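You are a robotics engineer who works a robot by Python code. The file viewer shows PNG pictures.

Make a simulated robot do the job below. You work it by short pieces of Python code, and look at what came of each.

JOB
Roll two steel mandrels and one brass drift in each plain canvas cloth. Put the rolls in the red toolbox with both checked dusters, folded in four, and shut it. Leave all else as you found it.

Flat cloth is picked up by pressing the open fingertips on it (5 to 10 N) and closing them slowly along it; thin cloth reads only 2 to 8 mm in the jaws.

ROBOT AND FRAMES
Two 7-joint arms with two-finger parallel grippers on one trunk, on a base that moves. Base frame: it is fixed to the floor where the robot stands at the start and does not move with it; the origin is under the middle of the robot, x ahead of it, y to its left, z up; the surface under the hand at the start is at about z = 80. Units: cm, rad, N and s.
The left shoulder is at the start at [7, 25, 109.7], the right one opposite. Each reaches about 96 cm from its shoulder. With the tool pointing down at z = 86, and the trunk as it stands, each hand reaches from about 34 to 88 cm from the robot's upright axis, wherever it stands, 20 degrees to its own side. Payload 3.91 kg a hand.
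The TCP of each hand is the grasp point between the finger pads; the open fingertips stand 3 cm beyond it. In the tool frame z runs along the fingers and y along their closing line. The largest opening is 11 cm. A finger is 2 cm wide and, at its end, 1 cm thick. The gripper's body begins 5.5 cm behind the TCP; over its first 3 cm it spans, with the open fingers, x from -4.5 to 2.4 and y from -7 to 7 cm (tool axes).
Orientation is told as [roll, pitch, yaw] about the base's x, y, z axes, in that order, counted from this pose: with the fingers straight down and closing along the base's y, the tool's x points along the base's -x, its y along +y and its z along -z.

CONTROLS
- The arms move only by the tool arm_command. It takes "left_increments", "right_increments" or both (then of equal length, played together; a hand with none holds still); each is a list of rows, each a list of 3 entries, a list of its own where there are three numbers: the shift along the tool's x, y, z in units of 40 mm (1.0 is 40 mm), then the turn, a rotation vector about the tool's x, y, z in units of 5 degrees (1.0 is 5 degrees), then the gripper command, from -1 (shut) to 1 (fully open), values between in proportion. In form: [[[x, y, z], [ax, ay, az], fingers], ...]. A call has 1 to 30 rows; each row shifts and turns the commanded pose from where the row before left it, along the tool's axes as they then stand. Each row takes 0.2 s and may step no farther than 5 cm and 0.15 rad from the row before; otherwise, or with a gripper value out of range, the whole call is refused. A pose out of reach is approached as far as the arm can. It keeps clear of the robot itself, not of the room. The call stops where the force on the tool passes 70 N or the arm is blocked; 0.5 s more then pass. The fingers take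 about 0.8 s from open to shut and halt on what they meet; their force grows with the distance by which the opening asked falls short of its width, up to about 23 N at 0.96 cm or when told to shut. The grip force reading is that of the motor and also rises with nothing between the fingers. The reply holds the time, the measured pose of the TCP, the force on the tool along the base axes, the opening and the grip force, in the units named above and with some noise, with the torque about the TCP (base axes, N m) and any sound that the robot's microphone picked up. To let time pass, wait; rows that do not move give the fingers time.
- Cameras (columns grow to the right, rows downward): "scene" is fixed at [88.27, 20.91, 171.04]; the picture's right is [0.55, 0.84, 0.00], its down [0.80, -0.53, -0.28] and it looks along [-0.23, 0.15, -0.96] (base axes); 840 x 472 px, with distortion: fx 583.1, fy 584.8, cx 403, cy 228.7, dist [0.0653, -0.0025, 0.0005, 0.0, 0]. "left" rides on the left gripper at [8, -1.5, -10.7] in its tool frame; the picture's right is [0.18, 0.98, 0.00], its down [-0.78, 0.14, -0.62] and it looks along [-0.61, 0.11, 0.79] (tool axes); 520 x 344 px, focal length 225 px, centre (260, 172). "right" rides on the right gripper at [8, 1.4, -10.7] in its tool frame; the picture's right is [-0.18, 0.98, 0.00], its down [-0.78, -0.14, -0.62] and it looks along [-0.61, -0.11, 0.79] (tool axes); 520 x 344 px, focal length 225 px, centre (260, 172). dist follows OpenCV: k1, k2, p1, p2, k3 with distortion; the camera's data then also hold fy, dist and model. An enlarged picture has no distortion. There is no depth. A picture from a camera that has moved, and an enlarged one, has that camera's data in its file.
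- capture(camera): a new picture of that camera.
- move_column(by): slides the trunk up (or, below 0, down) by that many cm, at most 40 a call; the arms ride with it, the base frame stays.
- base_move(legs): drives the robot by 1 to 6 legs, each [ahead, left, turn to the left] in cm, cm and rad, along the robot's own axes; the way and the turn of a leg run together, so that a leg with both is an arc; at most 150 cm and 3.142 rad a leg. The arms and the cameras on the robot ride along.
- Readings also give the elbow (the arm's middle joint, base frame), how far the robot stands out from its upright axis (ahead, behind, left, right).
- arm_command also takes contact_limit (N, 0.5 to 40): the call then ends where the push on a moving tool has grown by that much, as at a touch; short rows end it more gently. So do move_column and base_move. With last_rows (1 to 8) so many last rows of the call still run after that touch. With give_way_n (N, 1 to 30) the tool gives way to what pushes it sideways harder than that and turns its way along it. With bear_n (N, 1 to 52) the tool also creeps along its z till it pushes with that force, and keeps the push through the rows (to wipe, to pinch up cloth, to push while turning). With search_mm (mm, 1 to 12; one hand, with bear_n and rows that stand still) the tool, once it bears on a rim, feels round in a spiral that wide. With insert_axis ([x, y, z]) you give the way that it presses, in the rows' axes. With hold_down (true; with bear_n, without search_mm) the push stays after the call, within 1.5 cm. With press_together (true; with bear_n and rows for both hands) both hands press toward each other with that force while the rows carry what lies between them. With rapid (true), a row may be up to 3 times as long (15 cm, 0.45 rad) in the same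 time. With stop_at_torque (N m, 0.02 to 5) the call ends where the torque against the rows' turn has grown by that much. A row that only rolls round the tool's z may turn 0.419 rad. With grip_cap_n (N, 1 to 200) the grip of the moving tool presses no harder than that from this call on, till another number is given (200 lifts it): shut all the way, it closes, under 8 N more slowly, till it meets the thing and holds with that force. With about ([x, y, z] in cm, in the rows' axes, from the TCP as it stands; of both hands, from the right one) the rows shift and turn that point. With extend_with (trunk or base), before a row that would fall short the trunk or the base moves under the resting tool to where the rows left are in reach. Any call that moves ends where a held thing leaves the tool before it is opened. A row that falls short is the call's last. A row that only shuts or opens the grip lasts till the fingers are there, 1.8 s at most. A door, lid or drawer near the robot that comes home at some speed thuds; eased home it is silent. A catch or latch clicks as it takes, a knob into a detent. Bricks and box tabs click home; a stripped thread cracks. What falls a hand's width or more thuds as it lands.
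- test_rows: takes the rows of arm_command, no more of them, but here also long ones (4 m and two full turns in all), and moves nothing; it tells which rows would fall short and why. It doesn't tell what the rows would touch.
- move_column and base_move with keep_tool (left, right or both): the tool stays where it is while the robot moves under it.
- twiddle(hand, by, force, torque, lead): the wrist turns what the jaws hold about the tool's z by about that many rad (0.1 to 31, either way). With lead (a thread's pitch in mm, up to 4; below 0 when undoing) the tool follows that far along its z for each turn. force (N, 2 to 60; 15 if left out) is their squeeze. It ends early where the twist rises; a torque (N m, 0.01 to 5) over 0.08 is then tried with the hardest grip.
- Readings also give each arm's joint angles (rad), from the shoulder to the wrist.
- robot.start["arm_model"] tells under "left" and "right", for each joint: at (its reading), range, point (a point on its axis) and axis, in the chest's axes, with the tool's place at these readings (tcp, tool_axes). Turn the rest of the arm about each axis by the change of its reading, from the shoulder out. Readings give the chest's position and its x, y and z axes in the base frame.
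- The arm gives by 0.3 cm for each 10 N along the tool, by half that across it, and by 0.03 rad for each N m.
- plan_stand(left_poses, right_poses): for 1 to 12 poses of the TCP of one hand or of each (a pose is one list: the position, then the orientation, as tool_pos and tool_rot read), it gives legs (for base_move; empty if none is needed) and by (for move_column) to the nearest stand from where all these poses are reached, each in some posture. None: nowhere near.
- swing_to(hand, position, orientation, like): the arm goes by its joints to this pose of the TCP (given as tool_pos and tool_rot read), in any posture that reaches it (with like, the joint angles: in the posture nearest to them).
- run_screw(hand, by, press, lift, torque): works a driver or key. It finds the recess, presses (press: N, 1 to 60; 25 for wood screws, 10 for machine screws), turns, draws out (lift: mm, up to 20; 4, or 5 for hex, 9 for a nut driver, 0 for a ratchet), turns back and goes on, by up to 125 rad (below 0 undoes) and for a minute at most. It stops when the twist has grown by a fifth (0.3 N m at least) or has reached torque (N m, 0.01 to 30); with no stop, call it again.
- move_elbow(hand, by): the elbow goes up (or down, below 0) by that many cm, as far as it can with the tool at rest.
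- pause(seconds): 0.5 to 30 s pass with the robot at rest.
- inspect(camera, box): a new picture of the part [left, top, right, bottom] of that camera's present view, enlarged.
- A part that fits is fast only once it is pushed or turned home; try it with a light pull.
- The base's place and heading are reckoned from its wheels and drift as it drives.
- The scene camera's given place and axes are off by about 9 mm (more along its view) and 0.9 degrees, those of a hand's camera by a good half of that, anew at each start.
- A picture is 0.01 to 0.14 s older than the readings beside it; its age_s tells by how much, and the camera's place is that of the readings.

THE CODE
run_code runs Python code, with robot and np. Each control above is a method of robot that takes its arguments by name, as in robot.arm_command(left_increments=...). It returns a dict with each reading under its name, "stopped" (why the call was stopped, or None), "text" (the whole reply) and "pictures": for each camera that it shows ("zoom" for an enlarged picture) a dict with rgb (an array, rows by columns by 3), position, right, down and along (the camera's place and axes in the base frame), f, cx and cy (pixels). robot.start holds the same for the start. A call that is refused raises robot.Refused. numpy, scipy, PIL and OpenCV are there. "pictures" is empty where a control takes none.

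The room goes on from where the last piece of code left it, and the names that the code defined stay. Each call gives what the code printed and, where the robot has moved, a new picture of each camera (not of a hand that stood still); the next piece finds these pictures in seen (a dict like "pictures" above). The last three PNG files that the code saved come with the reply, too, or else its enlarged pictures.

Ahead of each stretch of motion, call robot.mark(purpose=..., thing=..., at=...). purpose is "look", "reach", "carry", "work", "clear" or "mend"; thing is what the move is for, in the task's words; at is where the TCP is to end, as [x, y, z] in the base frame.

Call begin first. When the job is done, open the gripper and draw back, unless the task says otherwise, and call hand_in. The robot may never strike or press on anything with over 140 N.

Request:
begin()

```text
The code runs in /workdir/runs/start0.
time: 0.0
left_tool_pos: [43.7, 44.58, 96.18]
left_tool_rot: [0.0, 0.011, -0.003]
left_wrist_force: [0.0, 0.0, 0.0]
left_wrist_torque: [0.0, 0.0, 0.0]
left_gripper_width: 11.0
left_finger_force: 0.1
left_joint angles: [0.616, 1.316, -0.319, 2.105, 1.546, -1.95, 0.642]
left_elbow: [14.7, 63.49, 102.11]
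right_tool_pos: [57.65, -0.3, 98.22]
right_tool_rot: [0.002, 0.0, 0.003]
right_wrist_force: [0.0, 0.0, 0.0]
right_wrist_torque: [0.0, 0.0, 0.0]
right_gripper_width: 11.0
right_finger_force: 0.1
right_joint angles: [1.473, 0.276, -1.241, 1.606, -1.662, 1.873, -1.845]
right_elbow: [45.89, -34.09, 106.49]
trunk travel left (down, up): [-53.2, 40.8]
robot x, y, heading: [0.15, -0.16, -0.003]
stands out: [63.0, 29.0, 72.0, 42.0]
chest position: [0.39, 0.17, 109.65]
chest axes: [[1.0, 0.0, -0.0035], [0.0, 1.0, -0.0016], [0.0035, 0.0016, 1.0]]
at 0 s; pictures: scene, right, left
```

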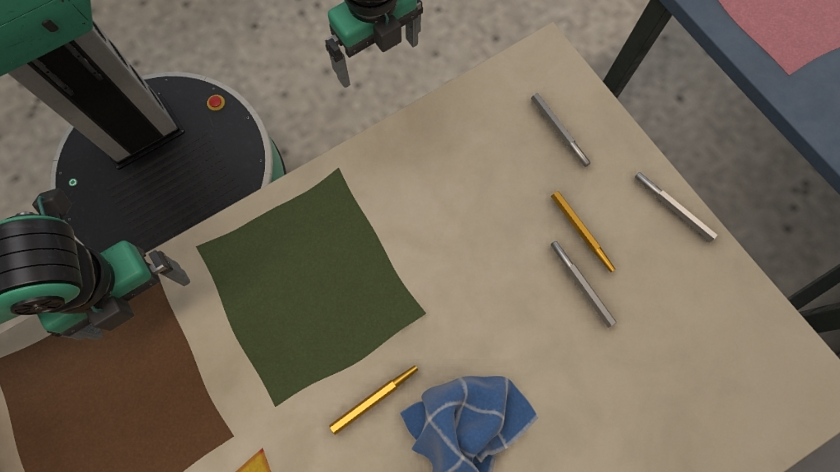

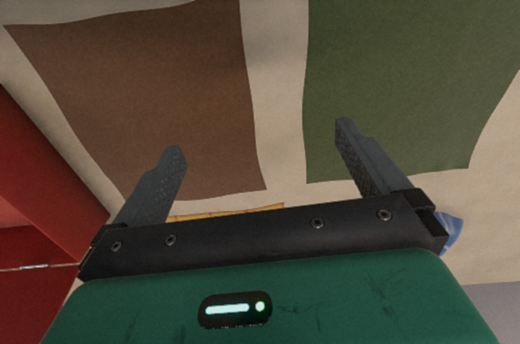

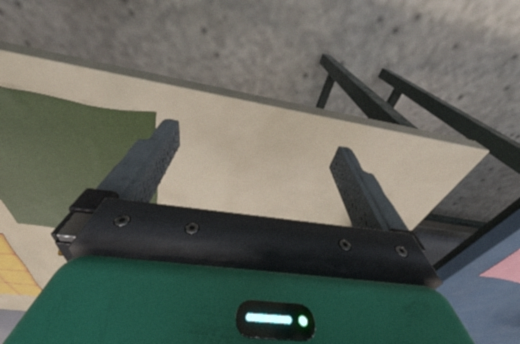

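```python
import numpy as np, cv2, json
from PIL import Image
s=robot.start
print(s.keys())
for k,v in s['pictures'].items():
    print(k,{a:(b if a!='rgb' else b.shape) for a,b in v.items()})
print(s['arm_model'])
print(s['text'])
import os; print(os.getcwd(), os.listdir('.'))
```

```text
dict_keys(['stopped', 'text', 'time', 'left_tool_pos', 'left_tool_rot', 'left_wrist_force', 'left_wrist_torque', 'left_gripper_width', 'left_finger_force', 'left_joint angles', 'left_elbow', 'right_tool_pos', 'right_tool_rot', 'right_wrist_force', 'right_wrist_torque', 'right_gripper_width', 'right_finger_force', 'right_joint angles', 'right_elbow', 'trunk travel left (down, up)', 'robot x, y, heading', 'stands out', 'chest position', 'chest axes', 'pictures', 'arm_model'])
scene {'position': array([ 88.27,  20.91, 171.04]), 'right': array([0.5495, 0.8355, 0.    ]), 'down': array([ 0.8027, -0.528 , -0.2774]), 'along': array([-0.2317,  0.1524, -0.9608]), 'f': 583.1, 'cx': 403.0, 'cy': 228.7, 'fy': 584.8, 'dist': array([ 0.0653, -0.0025,  0.0005,  0.    ,  0.    ]), 'model': 'radial', 'age_s': 0.049, 'rgb': (472, 840, 3)}
right {'position': array([ 49.57,   1.01, 109.03]), 'right': array([0.175 , 0.9845, 0.0013]), 'down': array([ 0.7753, -0.1385,  0.6162]), 'along': array([ 0.6068, -0.1068, -0.7876]), 'f': 225.4, 'cx': 260.0, 'cy': 172.0, 'age_s': 0.043, 'rgb': (344, 520, 3)}
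left {'position': array([ 35.76,  43.09, 107.04]), 'right': array([-0.1739,  0.9847,  0.0019]), 'down': array([0.7821, 0.137 , 0.608 ]), 'along': array([ 0.5984,  0.1073, -0.7939]), 'f': 225.4, 'cx': 260.0, 'cy': 172.0, 'age_s': 0.038, 'rgb': (344, 520, 3)}
{'left': {'at': [0.6161, 1.3158, -0.31992, 2.10487, 1.54671, -1.94883, 0.64263], 'range': [[-1.15192, 2.96706], [-0.40143, 2.56563], [-2.56563, 2.56563], [0.03491, 2.51327], [-2.86234, 2.86234], [-2.00713, 2.00713], [-3.00197, 3.00197]], 'point': [[6.61, 17.27, 0.08], [6.61, 24.83, 0.1], [8.37, 36.44, -2.35], [14.37, 63.39, -7.45], [24.38, 58.32, -3.17], [43.07, 44.2, 6.01], [43.05, 44.22, 0.51]], 'axis': [[0.0, -1.0, -0.0016], [0.8141, -0.0009, 0.5807], [-0.1465, -0.968, 0.2038], [0.2774, -0.238, -0.9308], [-0.7427, 0.5615, -0.3649], [-0.6026, -0.7981, -0.0015], [0.0027, -0.0039, 1.0]], 'slides': [False, False, False, False, False, False, False], 'tcp': [43.02, 44.27, -12.99], 'tool_axes': [[-1.0, 0.004, 0.0027], [0.0041, 1.0, 0.0039], [-0.0027, 0.0039, -1.0]]}, 'right': {'at': [1.47253, 0.27559, -1.24058, 1.60623, -1.66225, 1.87204, -1.84499], 'range': [[-1.15192, 2.96706], [-0.40143, 2.56563], [-2.56563, 2.56563], [0.03491, 2.51327], [-2.86234, 2.86234], [-2.00713, 2.00713], [-3.00197, 3.00197]], 'point': [[6.61, -17.61, 0.03], [6.61, -25.17, 0.02], [18.11, -28.44, -1.08], [45.5, -34.23, -3.04], [50.43, -23.84, 0.39], [56.8, -0.72, 8.01], [56.84, -0.69, 2.51]], 'axis': [[0.0, -1.0, -0.0016], [-0.0946, 0.0016, -0.9955], [0.9579, -0.272, -0.0914], [0.0016, -0.3136, 0.9496], [0.2529, 0.9188, 0.303], [-0.9636, 0.2673, -0.0063], [0.0079, 0.0047, -1.0]], 'slides': [False, False, False, False, False, False, False], 'tcp': [56.95, -0.63, -10.99], 'tool_axes': [[-1.0, -0.0036, -0.0079], [-0.0036, 1.0, 0.0047], [0.0079, 0.0047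, -1.0]]}}
time: 0.0
left_tool_pos: [43.7, 44.58, 96.18]
left_tool_rot: [0.0, 0.011, -0.003]
left_wrist_force: [0.0, 0.0, 0.0]
left_wrist_torque: [0.0, 0.0, 0.0]
left_gripper_width: 11.0
left_finger_force: 0.1
left_joint angles: [0.616, 1.316, -0.319, 2.105, 1.546, -1.95, 0.642]
left_elbow: [14.7, 63.49, 102.11]
right_tool_pos: [57.65, -0.3, 98.22]
right_tool_rot: [0.002, 0.0, 0.003]
right_wrist_force: [0.0, 0.0, 0.0]
right_wrist_torque: [0.0, 0.0, 0.0]
right_gripper_width: 11.0
right_finger_force: 0.1
right_joint angles: [1.473, 0.276, -1.241, 1.606, -1.662, 1.873, -1.845]
right_elbow: [45.89, -34.09, 106.49]
trunk travel left (down, up): [-53.2, 40.8]
robot x, y, heading: [0.15, -0.16, -0.003]
stands out: [63.0, 29.0, 72.0, 42.0]
chest position: [0.39, 0.17, 109.65]
chest axes: [[1.0, 0.0, -0.0035], [0.0, 1.0, -0.0016], [0.0035, 0.0016, 1.0]]
/workdir/runs/start0 ['now.json', '.link', '.new', '.mark', '.shown', 'printed.txt', 'pics']
at 0 s; pictures: none, as the robot has not moved
```

```python
from scipy.spatial.transform import Rotation as Rot
def cam_K(p):
    return np.array([[p['f'],0,p['cx']],[0,p.get('fy',p['f']),p['cy']],[0,0,1.]])
def cam_R(p):
    return np.array([p['right'],p['down'],p['along']],float)
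def proj(p,P):
    P=np.atleast_2d(np.array(P,float))
    c=(P-np.array(p['position']))@cam_R(p).T
    x=c[:,0]/c[:,2]; y=c[:,1]/c[:,2]
    if p.get('dist') is not None:
        k1,k2,p1,p2,k3=p['dist']
        r2=x*x+y*y
        f=1+k1*r2+k2*r2*r2+k3*r2**3
        x,y=x*f+2*p1*x*y+p2*(r2+2*x*x), y*f+p1*(r2+2*y*y)+2*p2*x*y
    u=p['f']*x+p['cx']; v=p.get('fy',p['f'])*y+p['cy']
    bad=c[:,2]<=0.1
    u[bad]=-1e4; v[bad]=-1e4
    return np.stack([u,v],1)
def ray(p,uv):
    uv=np.atleast_2d(np.array(uv,float))
    if p.get('dist') is not None:
        n=cv2.undistortPoints(uv.reshape(-1,1,2),cam_K(p),np.array(p['dist'],float)).reshape(-1,2)
    else:
        n=np.stack([(uv[:,0]-p['cx'])/p['f'],(uv[:,1]-p['cy'])/p.get('fy',p['f'])],1)
    d=np.c_[n,np.ones(len(n))]@cam_R(p)
    return d/np.linalg.norm(d,axis=1)[:,None]
def hit(p,uv,z=80.):
    d=ray(p,uv); o=np.array(p['position'],float)
    t=(z-o[2])/d[:,2]
    return o+d*t[:,None]
def tri(obs):
    A=np.zeros((3,3));b=np.zeros(3)
    for p,uv in obs:
        d=ray(p,uv)[0];M=np.eye(3)-np.outer(d,d);A+=M;b+=M@np.array(p['position'])
    X=np.linalg.solve(A,b)
    return X,[np.round(proj(p,X)[0]-uv,1) for p,uv in obs]
def topmap(p,xr=(20,120),yr=(-60,100),z=80.,s=6,grid=10):
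    # image: up = +x, left = +y
    H=int((xr[1]-xr[0])*s);W=int((yr[1]-yr[0])*s)
    xs=xr[1]-(np.arange(H)+.5)/s; ys=yr[1]-(np.arange(W)+.5)/s
    X,Y=np.meshgrid(xs,ys,indexing='ij')
    uv=proj(p,np.stack([X.ravel(),Y.ravel(),np.full(X.size,z)],1)).astype(np.float32)
    im=cv2.remap(p['rgb'],uv[:,0].reshape(H,W),uv[:,1].reshape(H,W),cv2.INTER_CUBIC)
    im=np.ascontiguousarray(im)
    if grid:
        ov=im.copy()
        for x in np.arange(np.ceil(xr[0]/grid)*grid,xr[1]+.01,grid):
            r=int((xr[1]-x)*s); cv2.line(ov,(0,r),(W,r),(255,255,255),1)
        for y in np.arange(np.ceil(yr[0]/grid)*grid,yr[1]+.01,grid):
            c=int((yr[1]-y)*s); cv2.line(ov,(c,0),(c,H),(255,255,255),1)
        im=cv2.addWeighted(ov,.3,im,.7,0)
        for x in np.arange(np.ceil(xr[0]/grid)*grid,xr[1]+.01,grid):
            r=int((xr[1]-x)*s); cv2.putText(im,'%g'%x,(2,r-2),0,.4,(0,255,255),1)
        for y in np.arange(np.ceil(yr[0]/grid)*grid,yr[1]+.01,grid):
            c=int((yr[1]-y)*s); cv2.putText(im,'%g'%y,(c+2,12),0,.4,(255,255,0),1)
    return im
def save(im,name,k=1):
    if k!=1: im=cv2.resize(im,None,fx=k,fy=k,interpolation=cv2.INTER_CUBIC)
    Image.fromarray(im).save(name)
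P0=s['pictures']
save(topmap(P0['scene'],(10,130),(-60,110),s=7),'a.png')
save(topmap(P0['right'],(20,130),(-80,60),s=7),'b.png')
save(topmap(P0['left'],(10,130),(-20,140),s=6),'c.png')
```

```text
at 0 s; pictures: a.png, b.png, c.png
```

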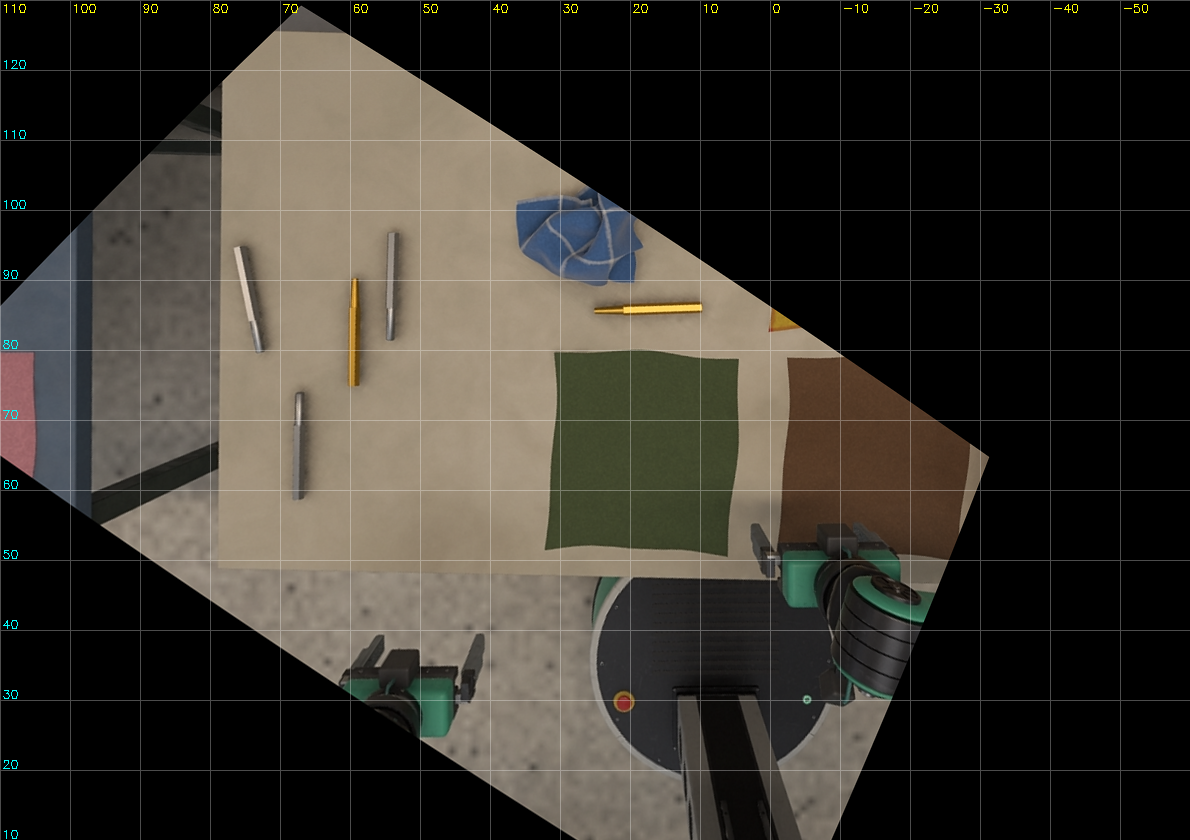

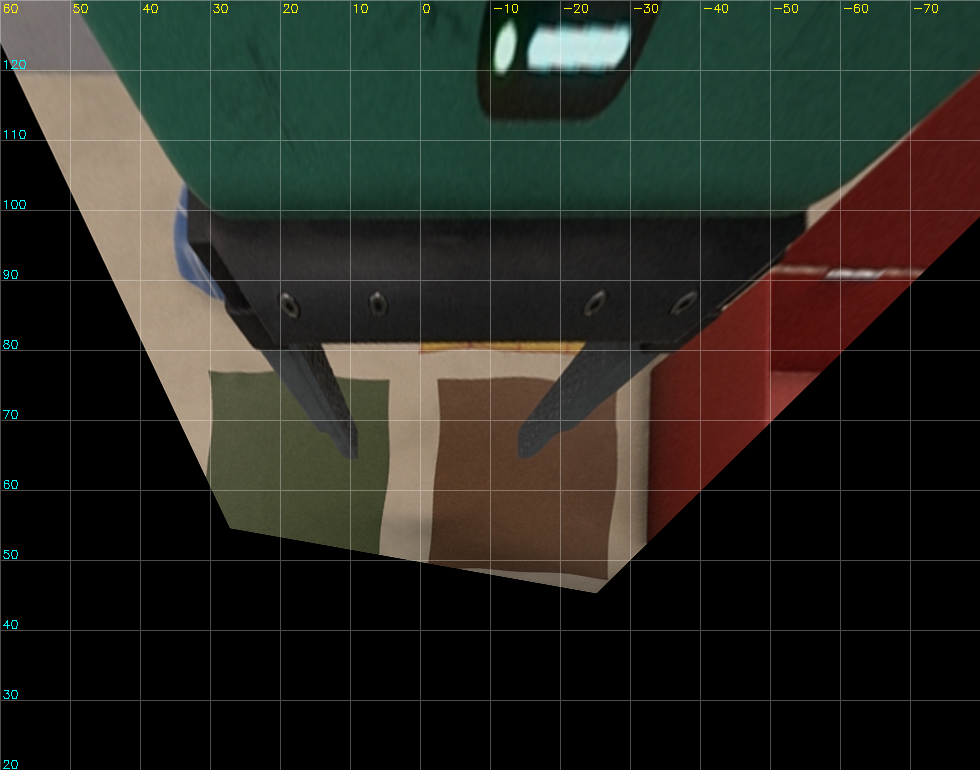

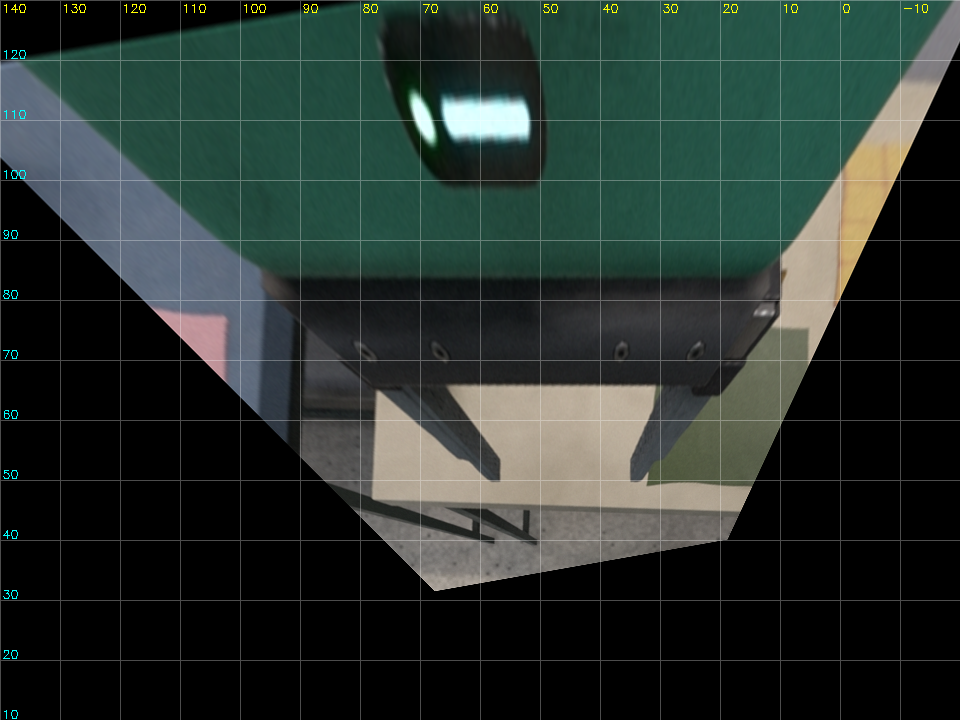

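```python
z1=robot.inspect(camera='scene',box=[500,70,740,340])['pictures']['zoom']
z2=robot.inspect(camera='scene',box=[310,340,560,472])['pictures']['zoom']
z3=robot.inspect(camera='right',box=[0,60,200,344])['pictures']['zoom']
print({a:(b if a!='rgb' else b.shape) for a,b in z1.items()})
print(z2['rgb'].shape,z3['rgb'].shape)
```

```text
{'position': array([ 88.27,  20.91, 171.04]), 'right': array([0.5495, 0.8355, 0.    ]), 'down': array([ 0.8027, -0.528 , -0.2774]), 'along': array([-0.2317,  0.1524, -0.9608]), 'f': 1033.2, 'cx': 79.6, 'cy': 278.7, 'age_s': 0.049, 'rgb': (475, 840, 3)}
(475, 840, 3) (344, 520, 3)
at 0 s; pictures: 002_zoom.png, 003_zoom.png, 004_zoom.png
```

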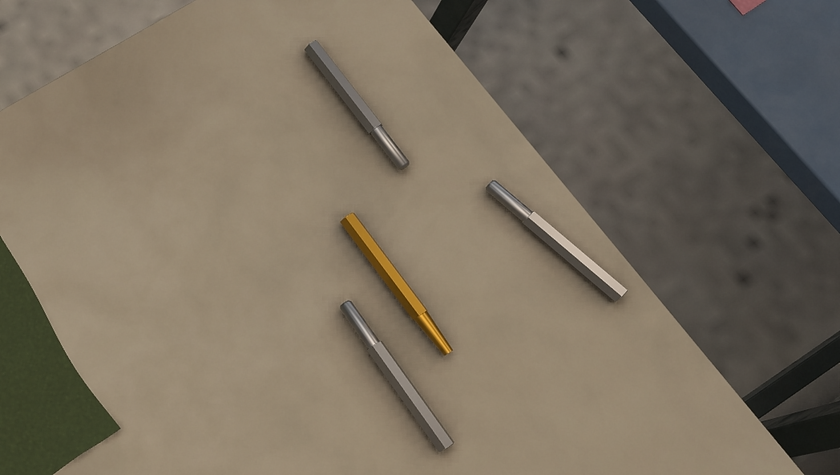

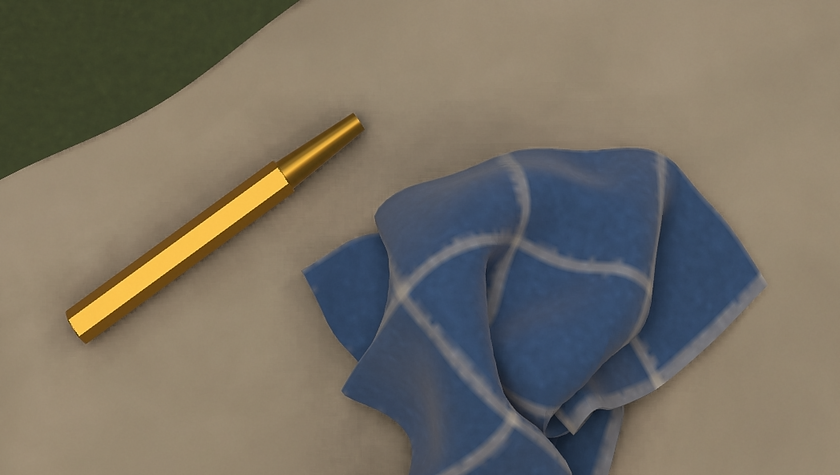

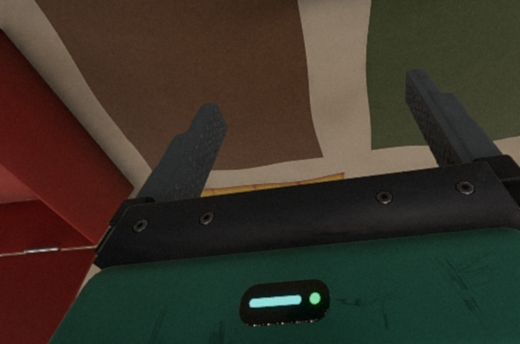

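```python
from scipy.spatial.transform import Slerp
R0=np.diag([-1.,1,-1])
def RM(r=0,p=0,y=0): return Rot.from_euler('xyz',[r,p,y]).as_matrix()@R0
def RD(r=0,p=0,y=0): return RM(*np.radians([r,p,y]))
def rpy(R): return Rot.from_matrix(R@R0.T).as_euler('xyz')
st=dict(robot.start)
grip={'left':1.,'right':1.}
def upd(r):
    st.update({k:v for k,v in r.items()})
    return r
def pose(h): return np.array(st[h+'_tool_pos'],float),RM(*st[h+'_tool_rot'])
def G(w): return float(np.clip(w/5.5-1,-1,1))
def rows_from(p,R,seq):
    out=[]
    for q,Q,g in seq:
        d=R.T@(np.array(q)-p)/4.
        w=np.degrees(Rot.from_matrix(R.T@Q).as_rotvec())/5.
        out.append([[float(a) for a in d],[float(a) for a in w],float(g)])
        p,R=np.array(q,float),Q
    return out
def path(h,wps,v=4.,w=0.13,start=None,n=None,blend=0.,ease=True):
    """wps: list of (pos,R or None,grip or None); returns list of (p,R,g) per row"""
    p,R=pose(h) if start is None else start[:2]
    g=grip[h] if start is None or len(start)<3 else start[2]
    Ps=[np.array(p,float)];Rs=[R];Gs=[g]
    for q,Q,gg in wps:
        Ps.append(np.array(q,float));Rs.append(Rs[-1] if Q is None else Q);Gs.append(Gs[-1] if gg is None else gg)
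    L=[max(np.linalg.norm(Ps[i+1]-Ps[i])/v,Rot.from_matrix(Rs[i].T@Rs[i+1]).magnitude()/w,1e-3) for i in range(len(wps))]
    T=np.r_[0,np.cumsum(L)]
    sl=Slerp(T,Rot.from_matrix(np.array(Rs)))
    Ps=np.array(Ps)
    N=n or int(np.ceil(T[-1]+(1.0 if ease else 0)))
    N=max(N,1)
    st_=np.ones(N)
    if ease and N>=3: st_[0]=st_[-1]=.5
    ts=np.cumsum(st_)/st_.sum()*T[-1]
    seq=[]
    for t in ts:
        t=min(t,T[-1])
        b=min(blend,t,T[-1]-t)
        tt=np.linspace(t-b,t+b,9)
        q=np.array([np.interp(tt,T,Ps[:,k]).mean() for k in range(3)])
        seq.append((q,sl(t).as_matrix(),float(np.interp(t,T,Gs))))
    return seq
def show(r,hs=('left','right')):
    print('t',r.get('time'),'stopped:',r.get('stopped'))
    for h in hs:
        print(' ',h,'pos',st[h+'_tool_pos'],'rot',np.round(np.degrees(st[h+'_tool_rot']),1),'F',st[h+'_wrist_force'],'T',st[h+'_wrist_torque'],'w',st[h+'_gripper_width'],'gf',st[h+'_finger_force'],'elb',st[h+'_elbow'])
    for l in r['text'].split('\n'):
        if not any(l.startswith(a) for a in ('time','left_','right_','trunk travel','robot x','stands out','chest')): print('  >',l)
def run(left=None,right=None,quiet=False,**kw):
    seqs={h:list(q) for h,q in (('left',left),('right',right)) if q is not None}
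    N=max(len(q) for q in seqs.values())
    for q in seqs.values(): q+= [q[-1]]*(N-len(q))
    rows={h:rows_from(*pose(h),q) for h,q in seqs.items()}
    for i in range(0,N,30):
        r=upd(robot.arm_command(**{h+'_increments':rows[h][i:i+30] for h in rows},**kw))
        for h in rows: grip[h]=rows[h][i:i+30][-1][2]
        if r['stopped']: break
    if not quiet: show(r,list(seqs))
    return r
def test(left=None,right=None):
    seqs={h:list(q) for h,q in (('left',left),('right',right)) if q is not None}
    N=max(len(q) for q in seqs.values())
    for q in seqs.values(): q+= [q[-1]]*(N-len(q))
    k=int(np.ceil(N/30))
    idx=list(range(N-1,-1,-k))[::-1]
    r=robot.test_rows(**{h+'_increments':rows_from(*pose(h),[q[i] for i in idx]) for h,q in seqs.items()})
    print('TEST',N,'rows:',r['text'])
    return r
sq=path('right',[([60,-22,124],RD(0,-8,-8),None)],blend=1)
test(right=sq)
robot.mark(purpose='look',thing='red toolbox, yellow duster and the fourth mandrel',at=[60,-22,124])
r=run(right=sq)
print(r['pictures'].keys())
```

```text
TEST 10 rows: every row is in reach
t 3.1 stopped: None
  right pos [59.86, -22.05, 124.1] rot [-0.2 -8.  -7.9] F [-0.2, 0.0, -0.1] T [0.01, -0.01, 0.0] w 11.0 gf 0.0 elb [33.38, -47.3, 129.89]
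  > right joints allow a turn about the tool's z of: [5.411, -0.873]
dict_keys([])
at 3 s; pictures: scene, right
```

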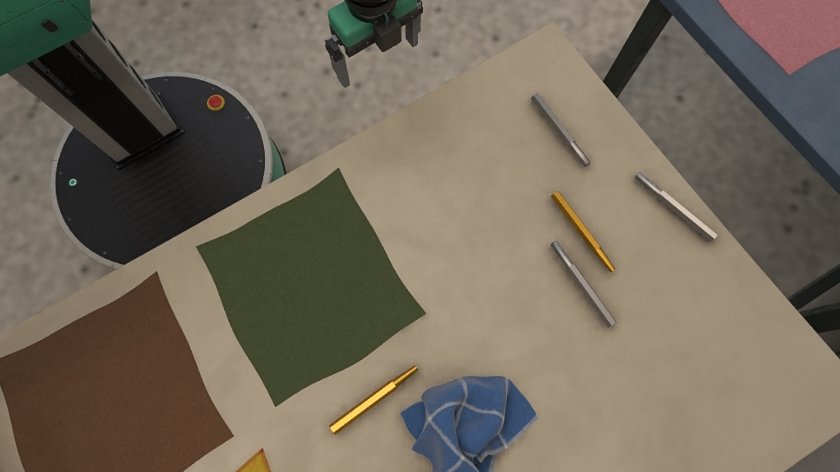

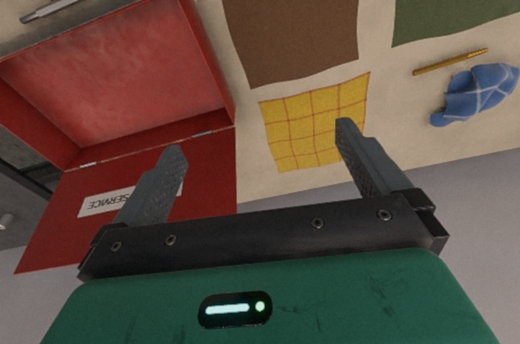

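```python
P1=dict(seen)
def zoom(cam,box):
    return robot.inspect(camera=cam,box=[int(b) for b in box])['pictures']['zoom']
def mosaic(cam,box=(0,0,520,344),k=2):
    """sharp picture put together from enlarged tiles"""
    l,t,r_,b=box
    tiles=[]
    for i in range(k):
        for j in range(k):
            w=(r_-l)/k;h=(b-t)/k
            tiles.append(zoom(cam,[l+j*w,t+i*h,l+(j+1)*w,t+(i+1)*h]))
    z=tiles[0]
    base=robot.capture(camera=cam)['pictures'][cam]
    return base,tiles
za=zoom('right',[0,0,130,86]);zb=zoom('right',[0,0,260,172]);zc=zoom('right',[0,120,260,292])
print({a:(b if a!='rgb' else b.shape) for a,b in za.items()})
print({a:(b if a!='rgb' else b.shape) for a,b in P1['right'].items()})
save(np.vstack([np.hstack([za['rgb'],zb['rgb']]),np.hstack([zc['rgb'],zoom('right',[240,40,520,225])['rgb']])]),'a.png',1.4)
save(topmap(P1['right'],(40,130),(-100,50),s=8),'b.png')
save(topmap(P1['scene'],(40,130),(-40,90),s=9),'c.png')
```

```text
{'position': array([ 50.67, -19.35, 133.67]), 'right': array([0.3114, 0.9501, 0.0207]), 'down': array([ 0.6565, -0.2309,  0.7181]), 'along': array([ 0.687 , -0.21  , -0.6956]), 'f': 901.4, 'cx': 1040.0, 'cy': 688.0, 'age_s': 0.03, 'rgb': (344, 520, 3)}
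{'position': array([ 50.67, -19.35, 133.67]), 'right': array([0.3114, 0.9501, 0.0207]), 'down': array([ 0.6565, -0.2309,  0.7181]), 'along': array([ 0.687 , -0.21  , -0.6956]), 'f': 225.4, 'cx': 260.0, 'cy': 172.0, 'age_s': 0.03, 'rgb': (344, 520, 3)}
at 3 s; pictures: a.png, b.png, c.png
```

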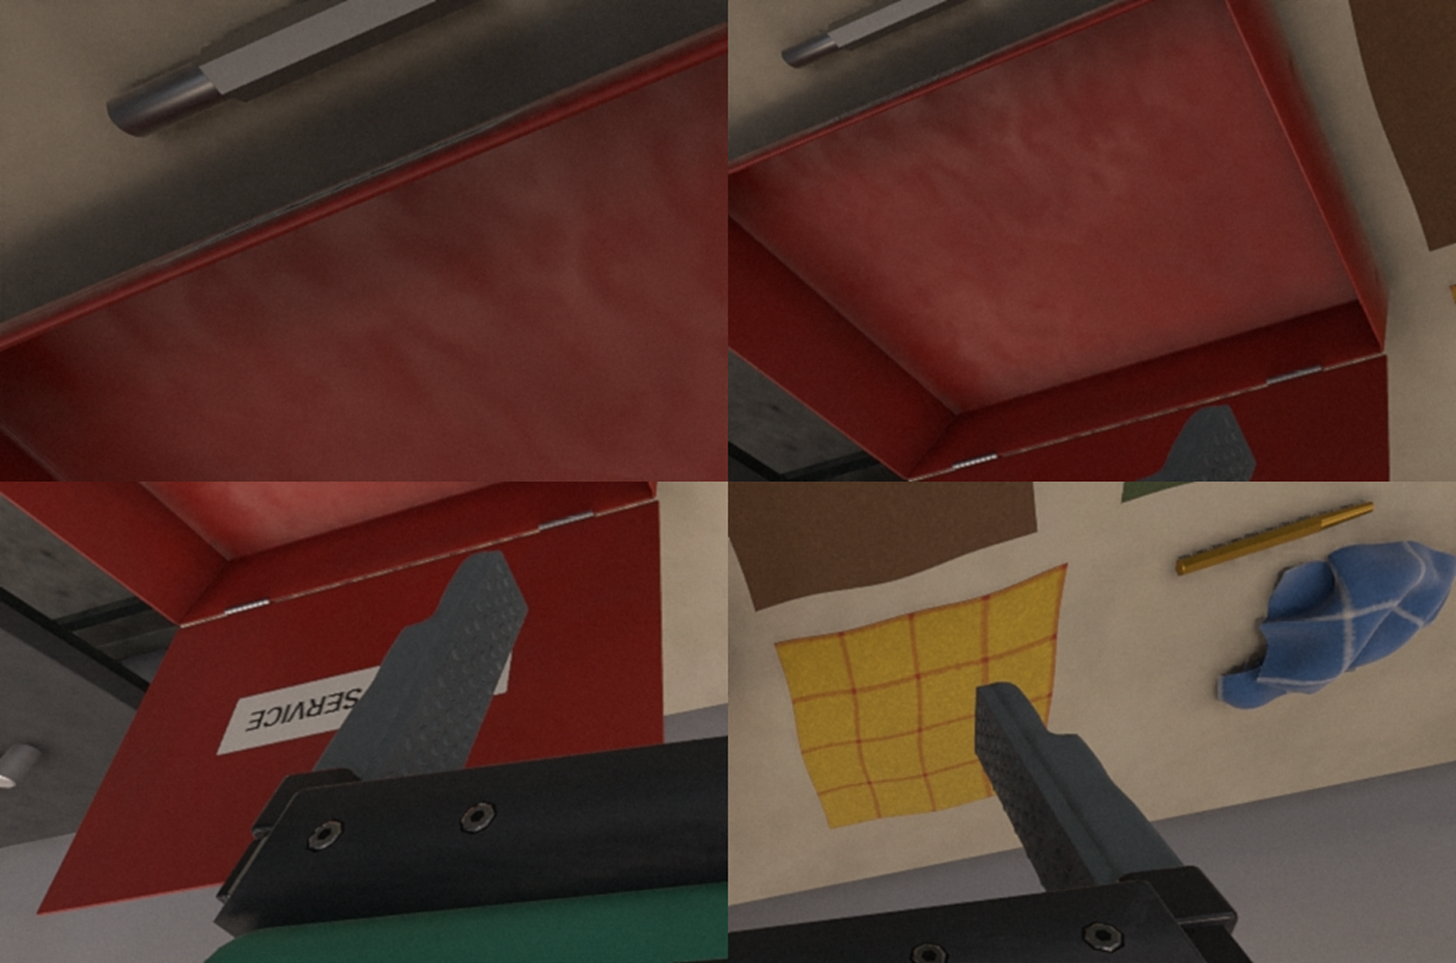

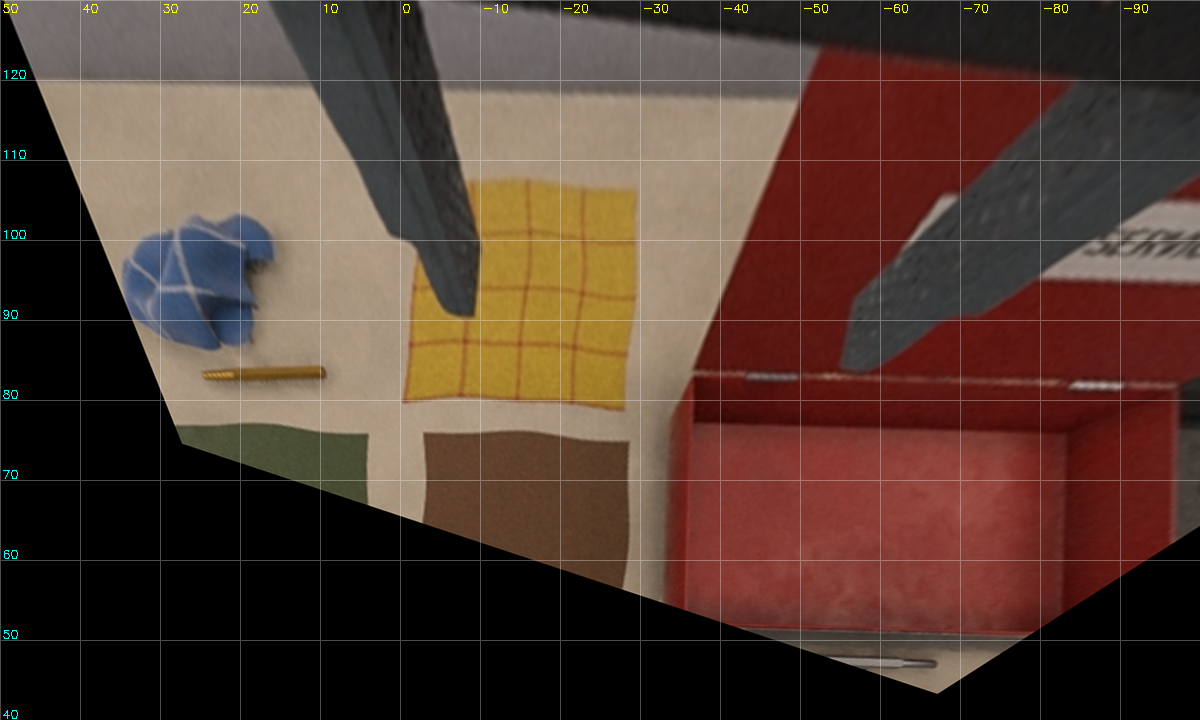

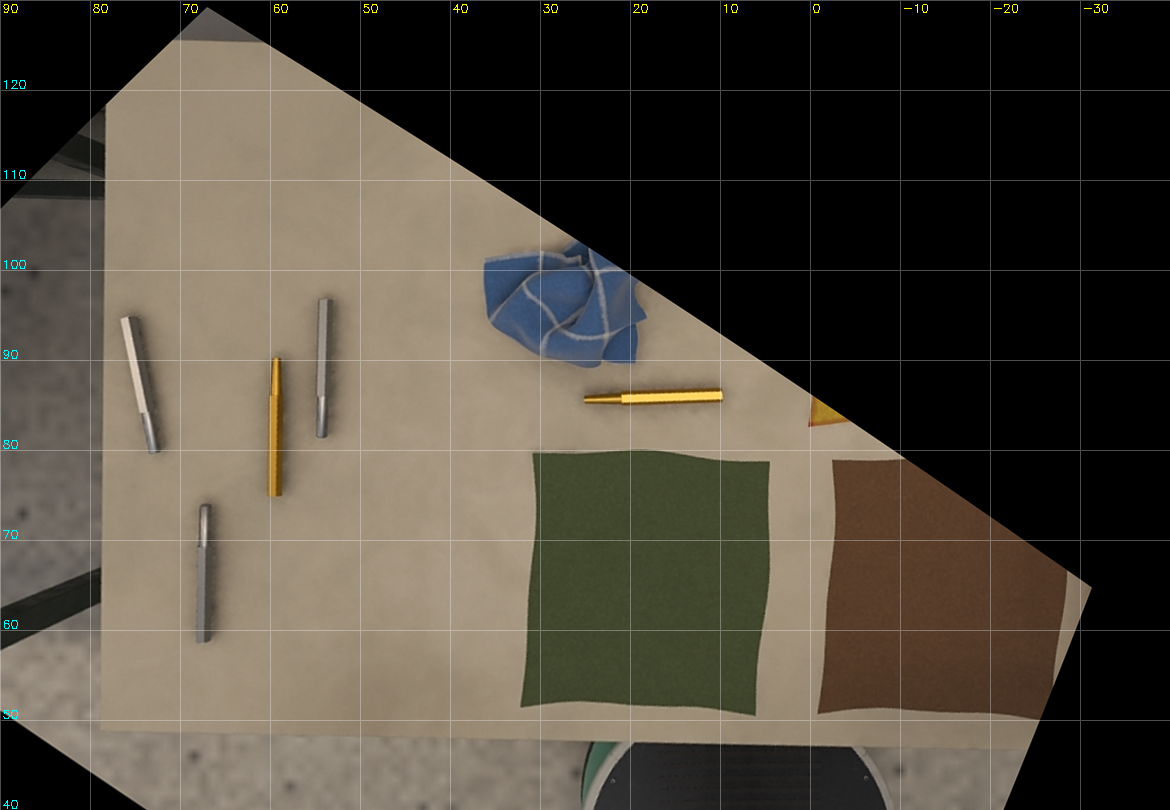

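```python
import time
def hires(cam,k=3,box=None):
    """undistorted enlarged picture stitched from tiles; returns camera dict"""
    base=robot.capture(camera=cam)['pictures'][cam]
    H,W=base['rgb'].shape[:2]
    l,t,r_,b=box or (0,0,W,H)
    f=base['f']*k
    out=np.zeros((int((b-t)*k),int((r_-l)*k),3),np.uint8);wt=np.zeros(out.shape[:2],np.float32)
    cx=(base['cx']-l)*k;cy=(base['cy']-t)*k
    tw,th=W/k,H/k
    nx=int(np.ceil((r_-l)/(tw*.93)-.08));ny=int(np.ceil((b-t)/(th*.93)-.08))
    xs=np.linspace(l,r_-tw,nx) if nx>1 else [min(max((l+r_-tw)/2,0),W-tw)]
    ys=np.linspace(t,b-th,ny) if ny>1 else [min(max((t+b-th)/2,0),H-th)]
    for y in ys:
        for x in xs:
            z=zoom(cam,[round(x),round(y),min(W,round(x+tw)),min(H,round(y+th))])
            a=f/z['f']
            M=np.array([[a,0,cx-a*z['cx']+(a-1)*.5],[0,a,cy-a*z['cy']+(a-1)*.5]])
            im=cv2.warpAffine(z['rgb'],M,out.shape[1::-1],flags=cv2.INTER_CUBIC,borderMode=cv2.BORDER_REPLICATE)
            m=cv2.warpAffine(np.ones(z['rgb'].shape[:2],np.float32),M,out.shape[1::-1])
            sel=m>wt
            out[sel]=im[sel];wt[sel]=m[sel]
    d={a:base[a] for a in ('position','right','down','along')}
    d.update(f=f,cx=cx,cy=cy,rgb=out,cam=cam)
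    if cam!='scene': d['tool']=pose(cam)
    return d
t0=time.time()
Hs=hires('scene',2);print(time.time()-t0)
Hl=hires('left',3);Hr=hires('right',3);print(time.time()-t0)
save(Hs['rgb'],'a.png');save(Hl['rgb'],'b.png');save(Hr['rgb'],'c.png')
print(Hl['position'],Hl['tool'][0],st['chest position'],st['robot x, y, heading'])
```

```text
12.569215774536133
29.70401096343994
[ 35.76  43.06 107.1 ] [43.7  44.55 96.23] [0.35, 0.09, 109.63] [0.15, -0.16, -0.003]
at 3 s; pictures: a.png, b.png, c.png
```

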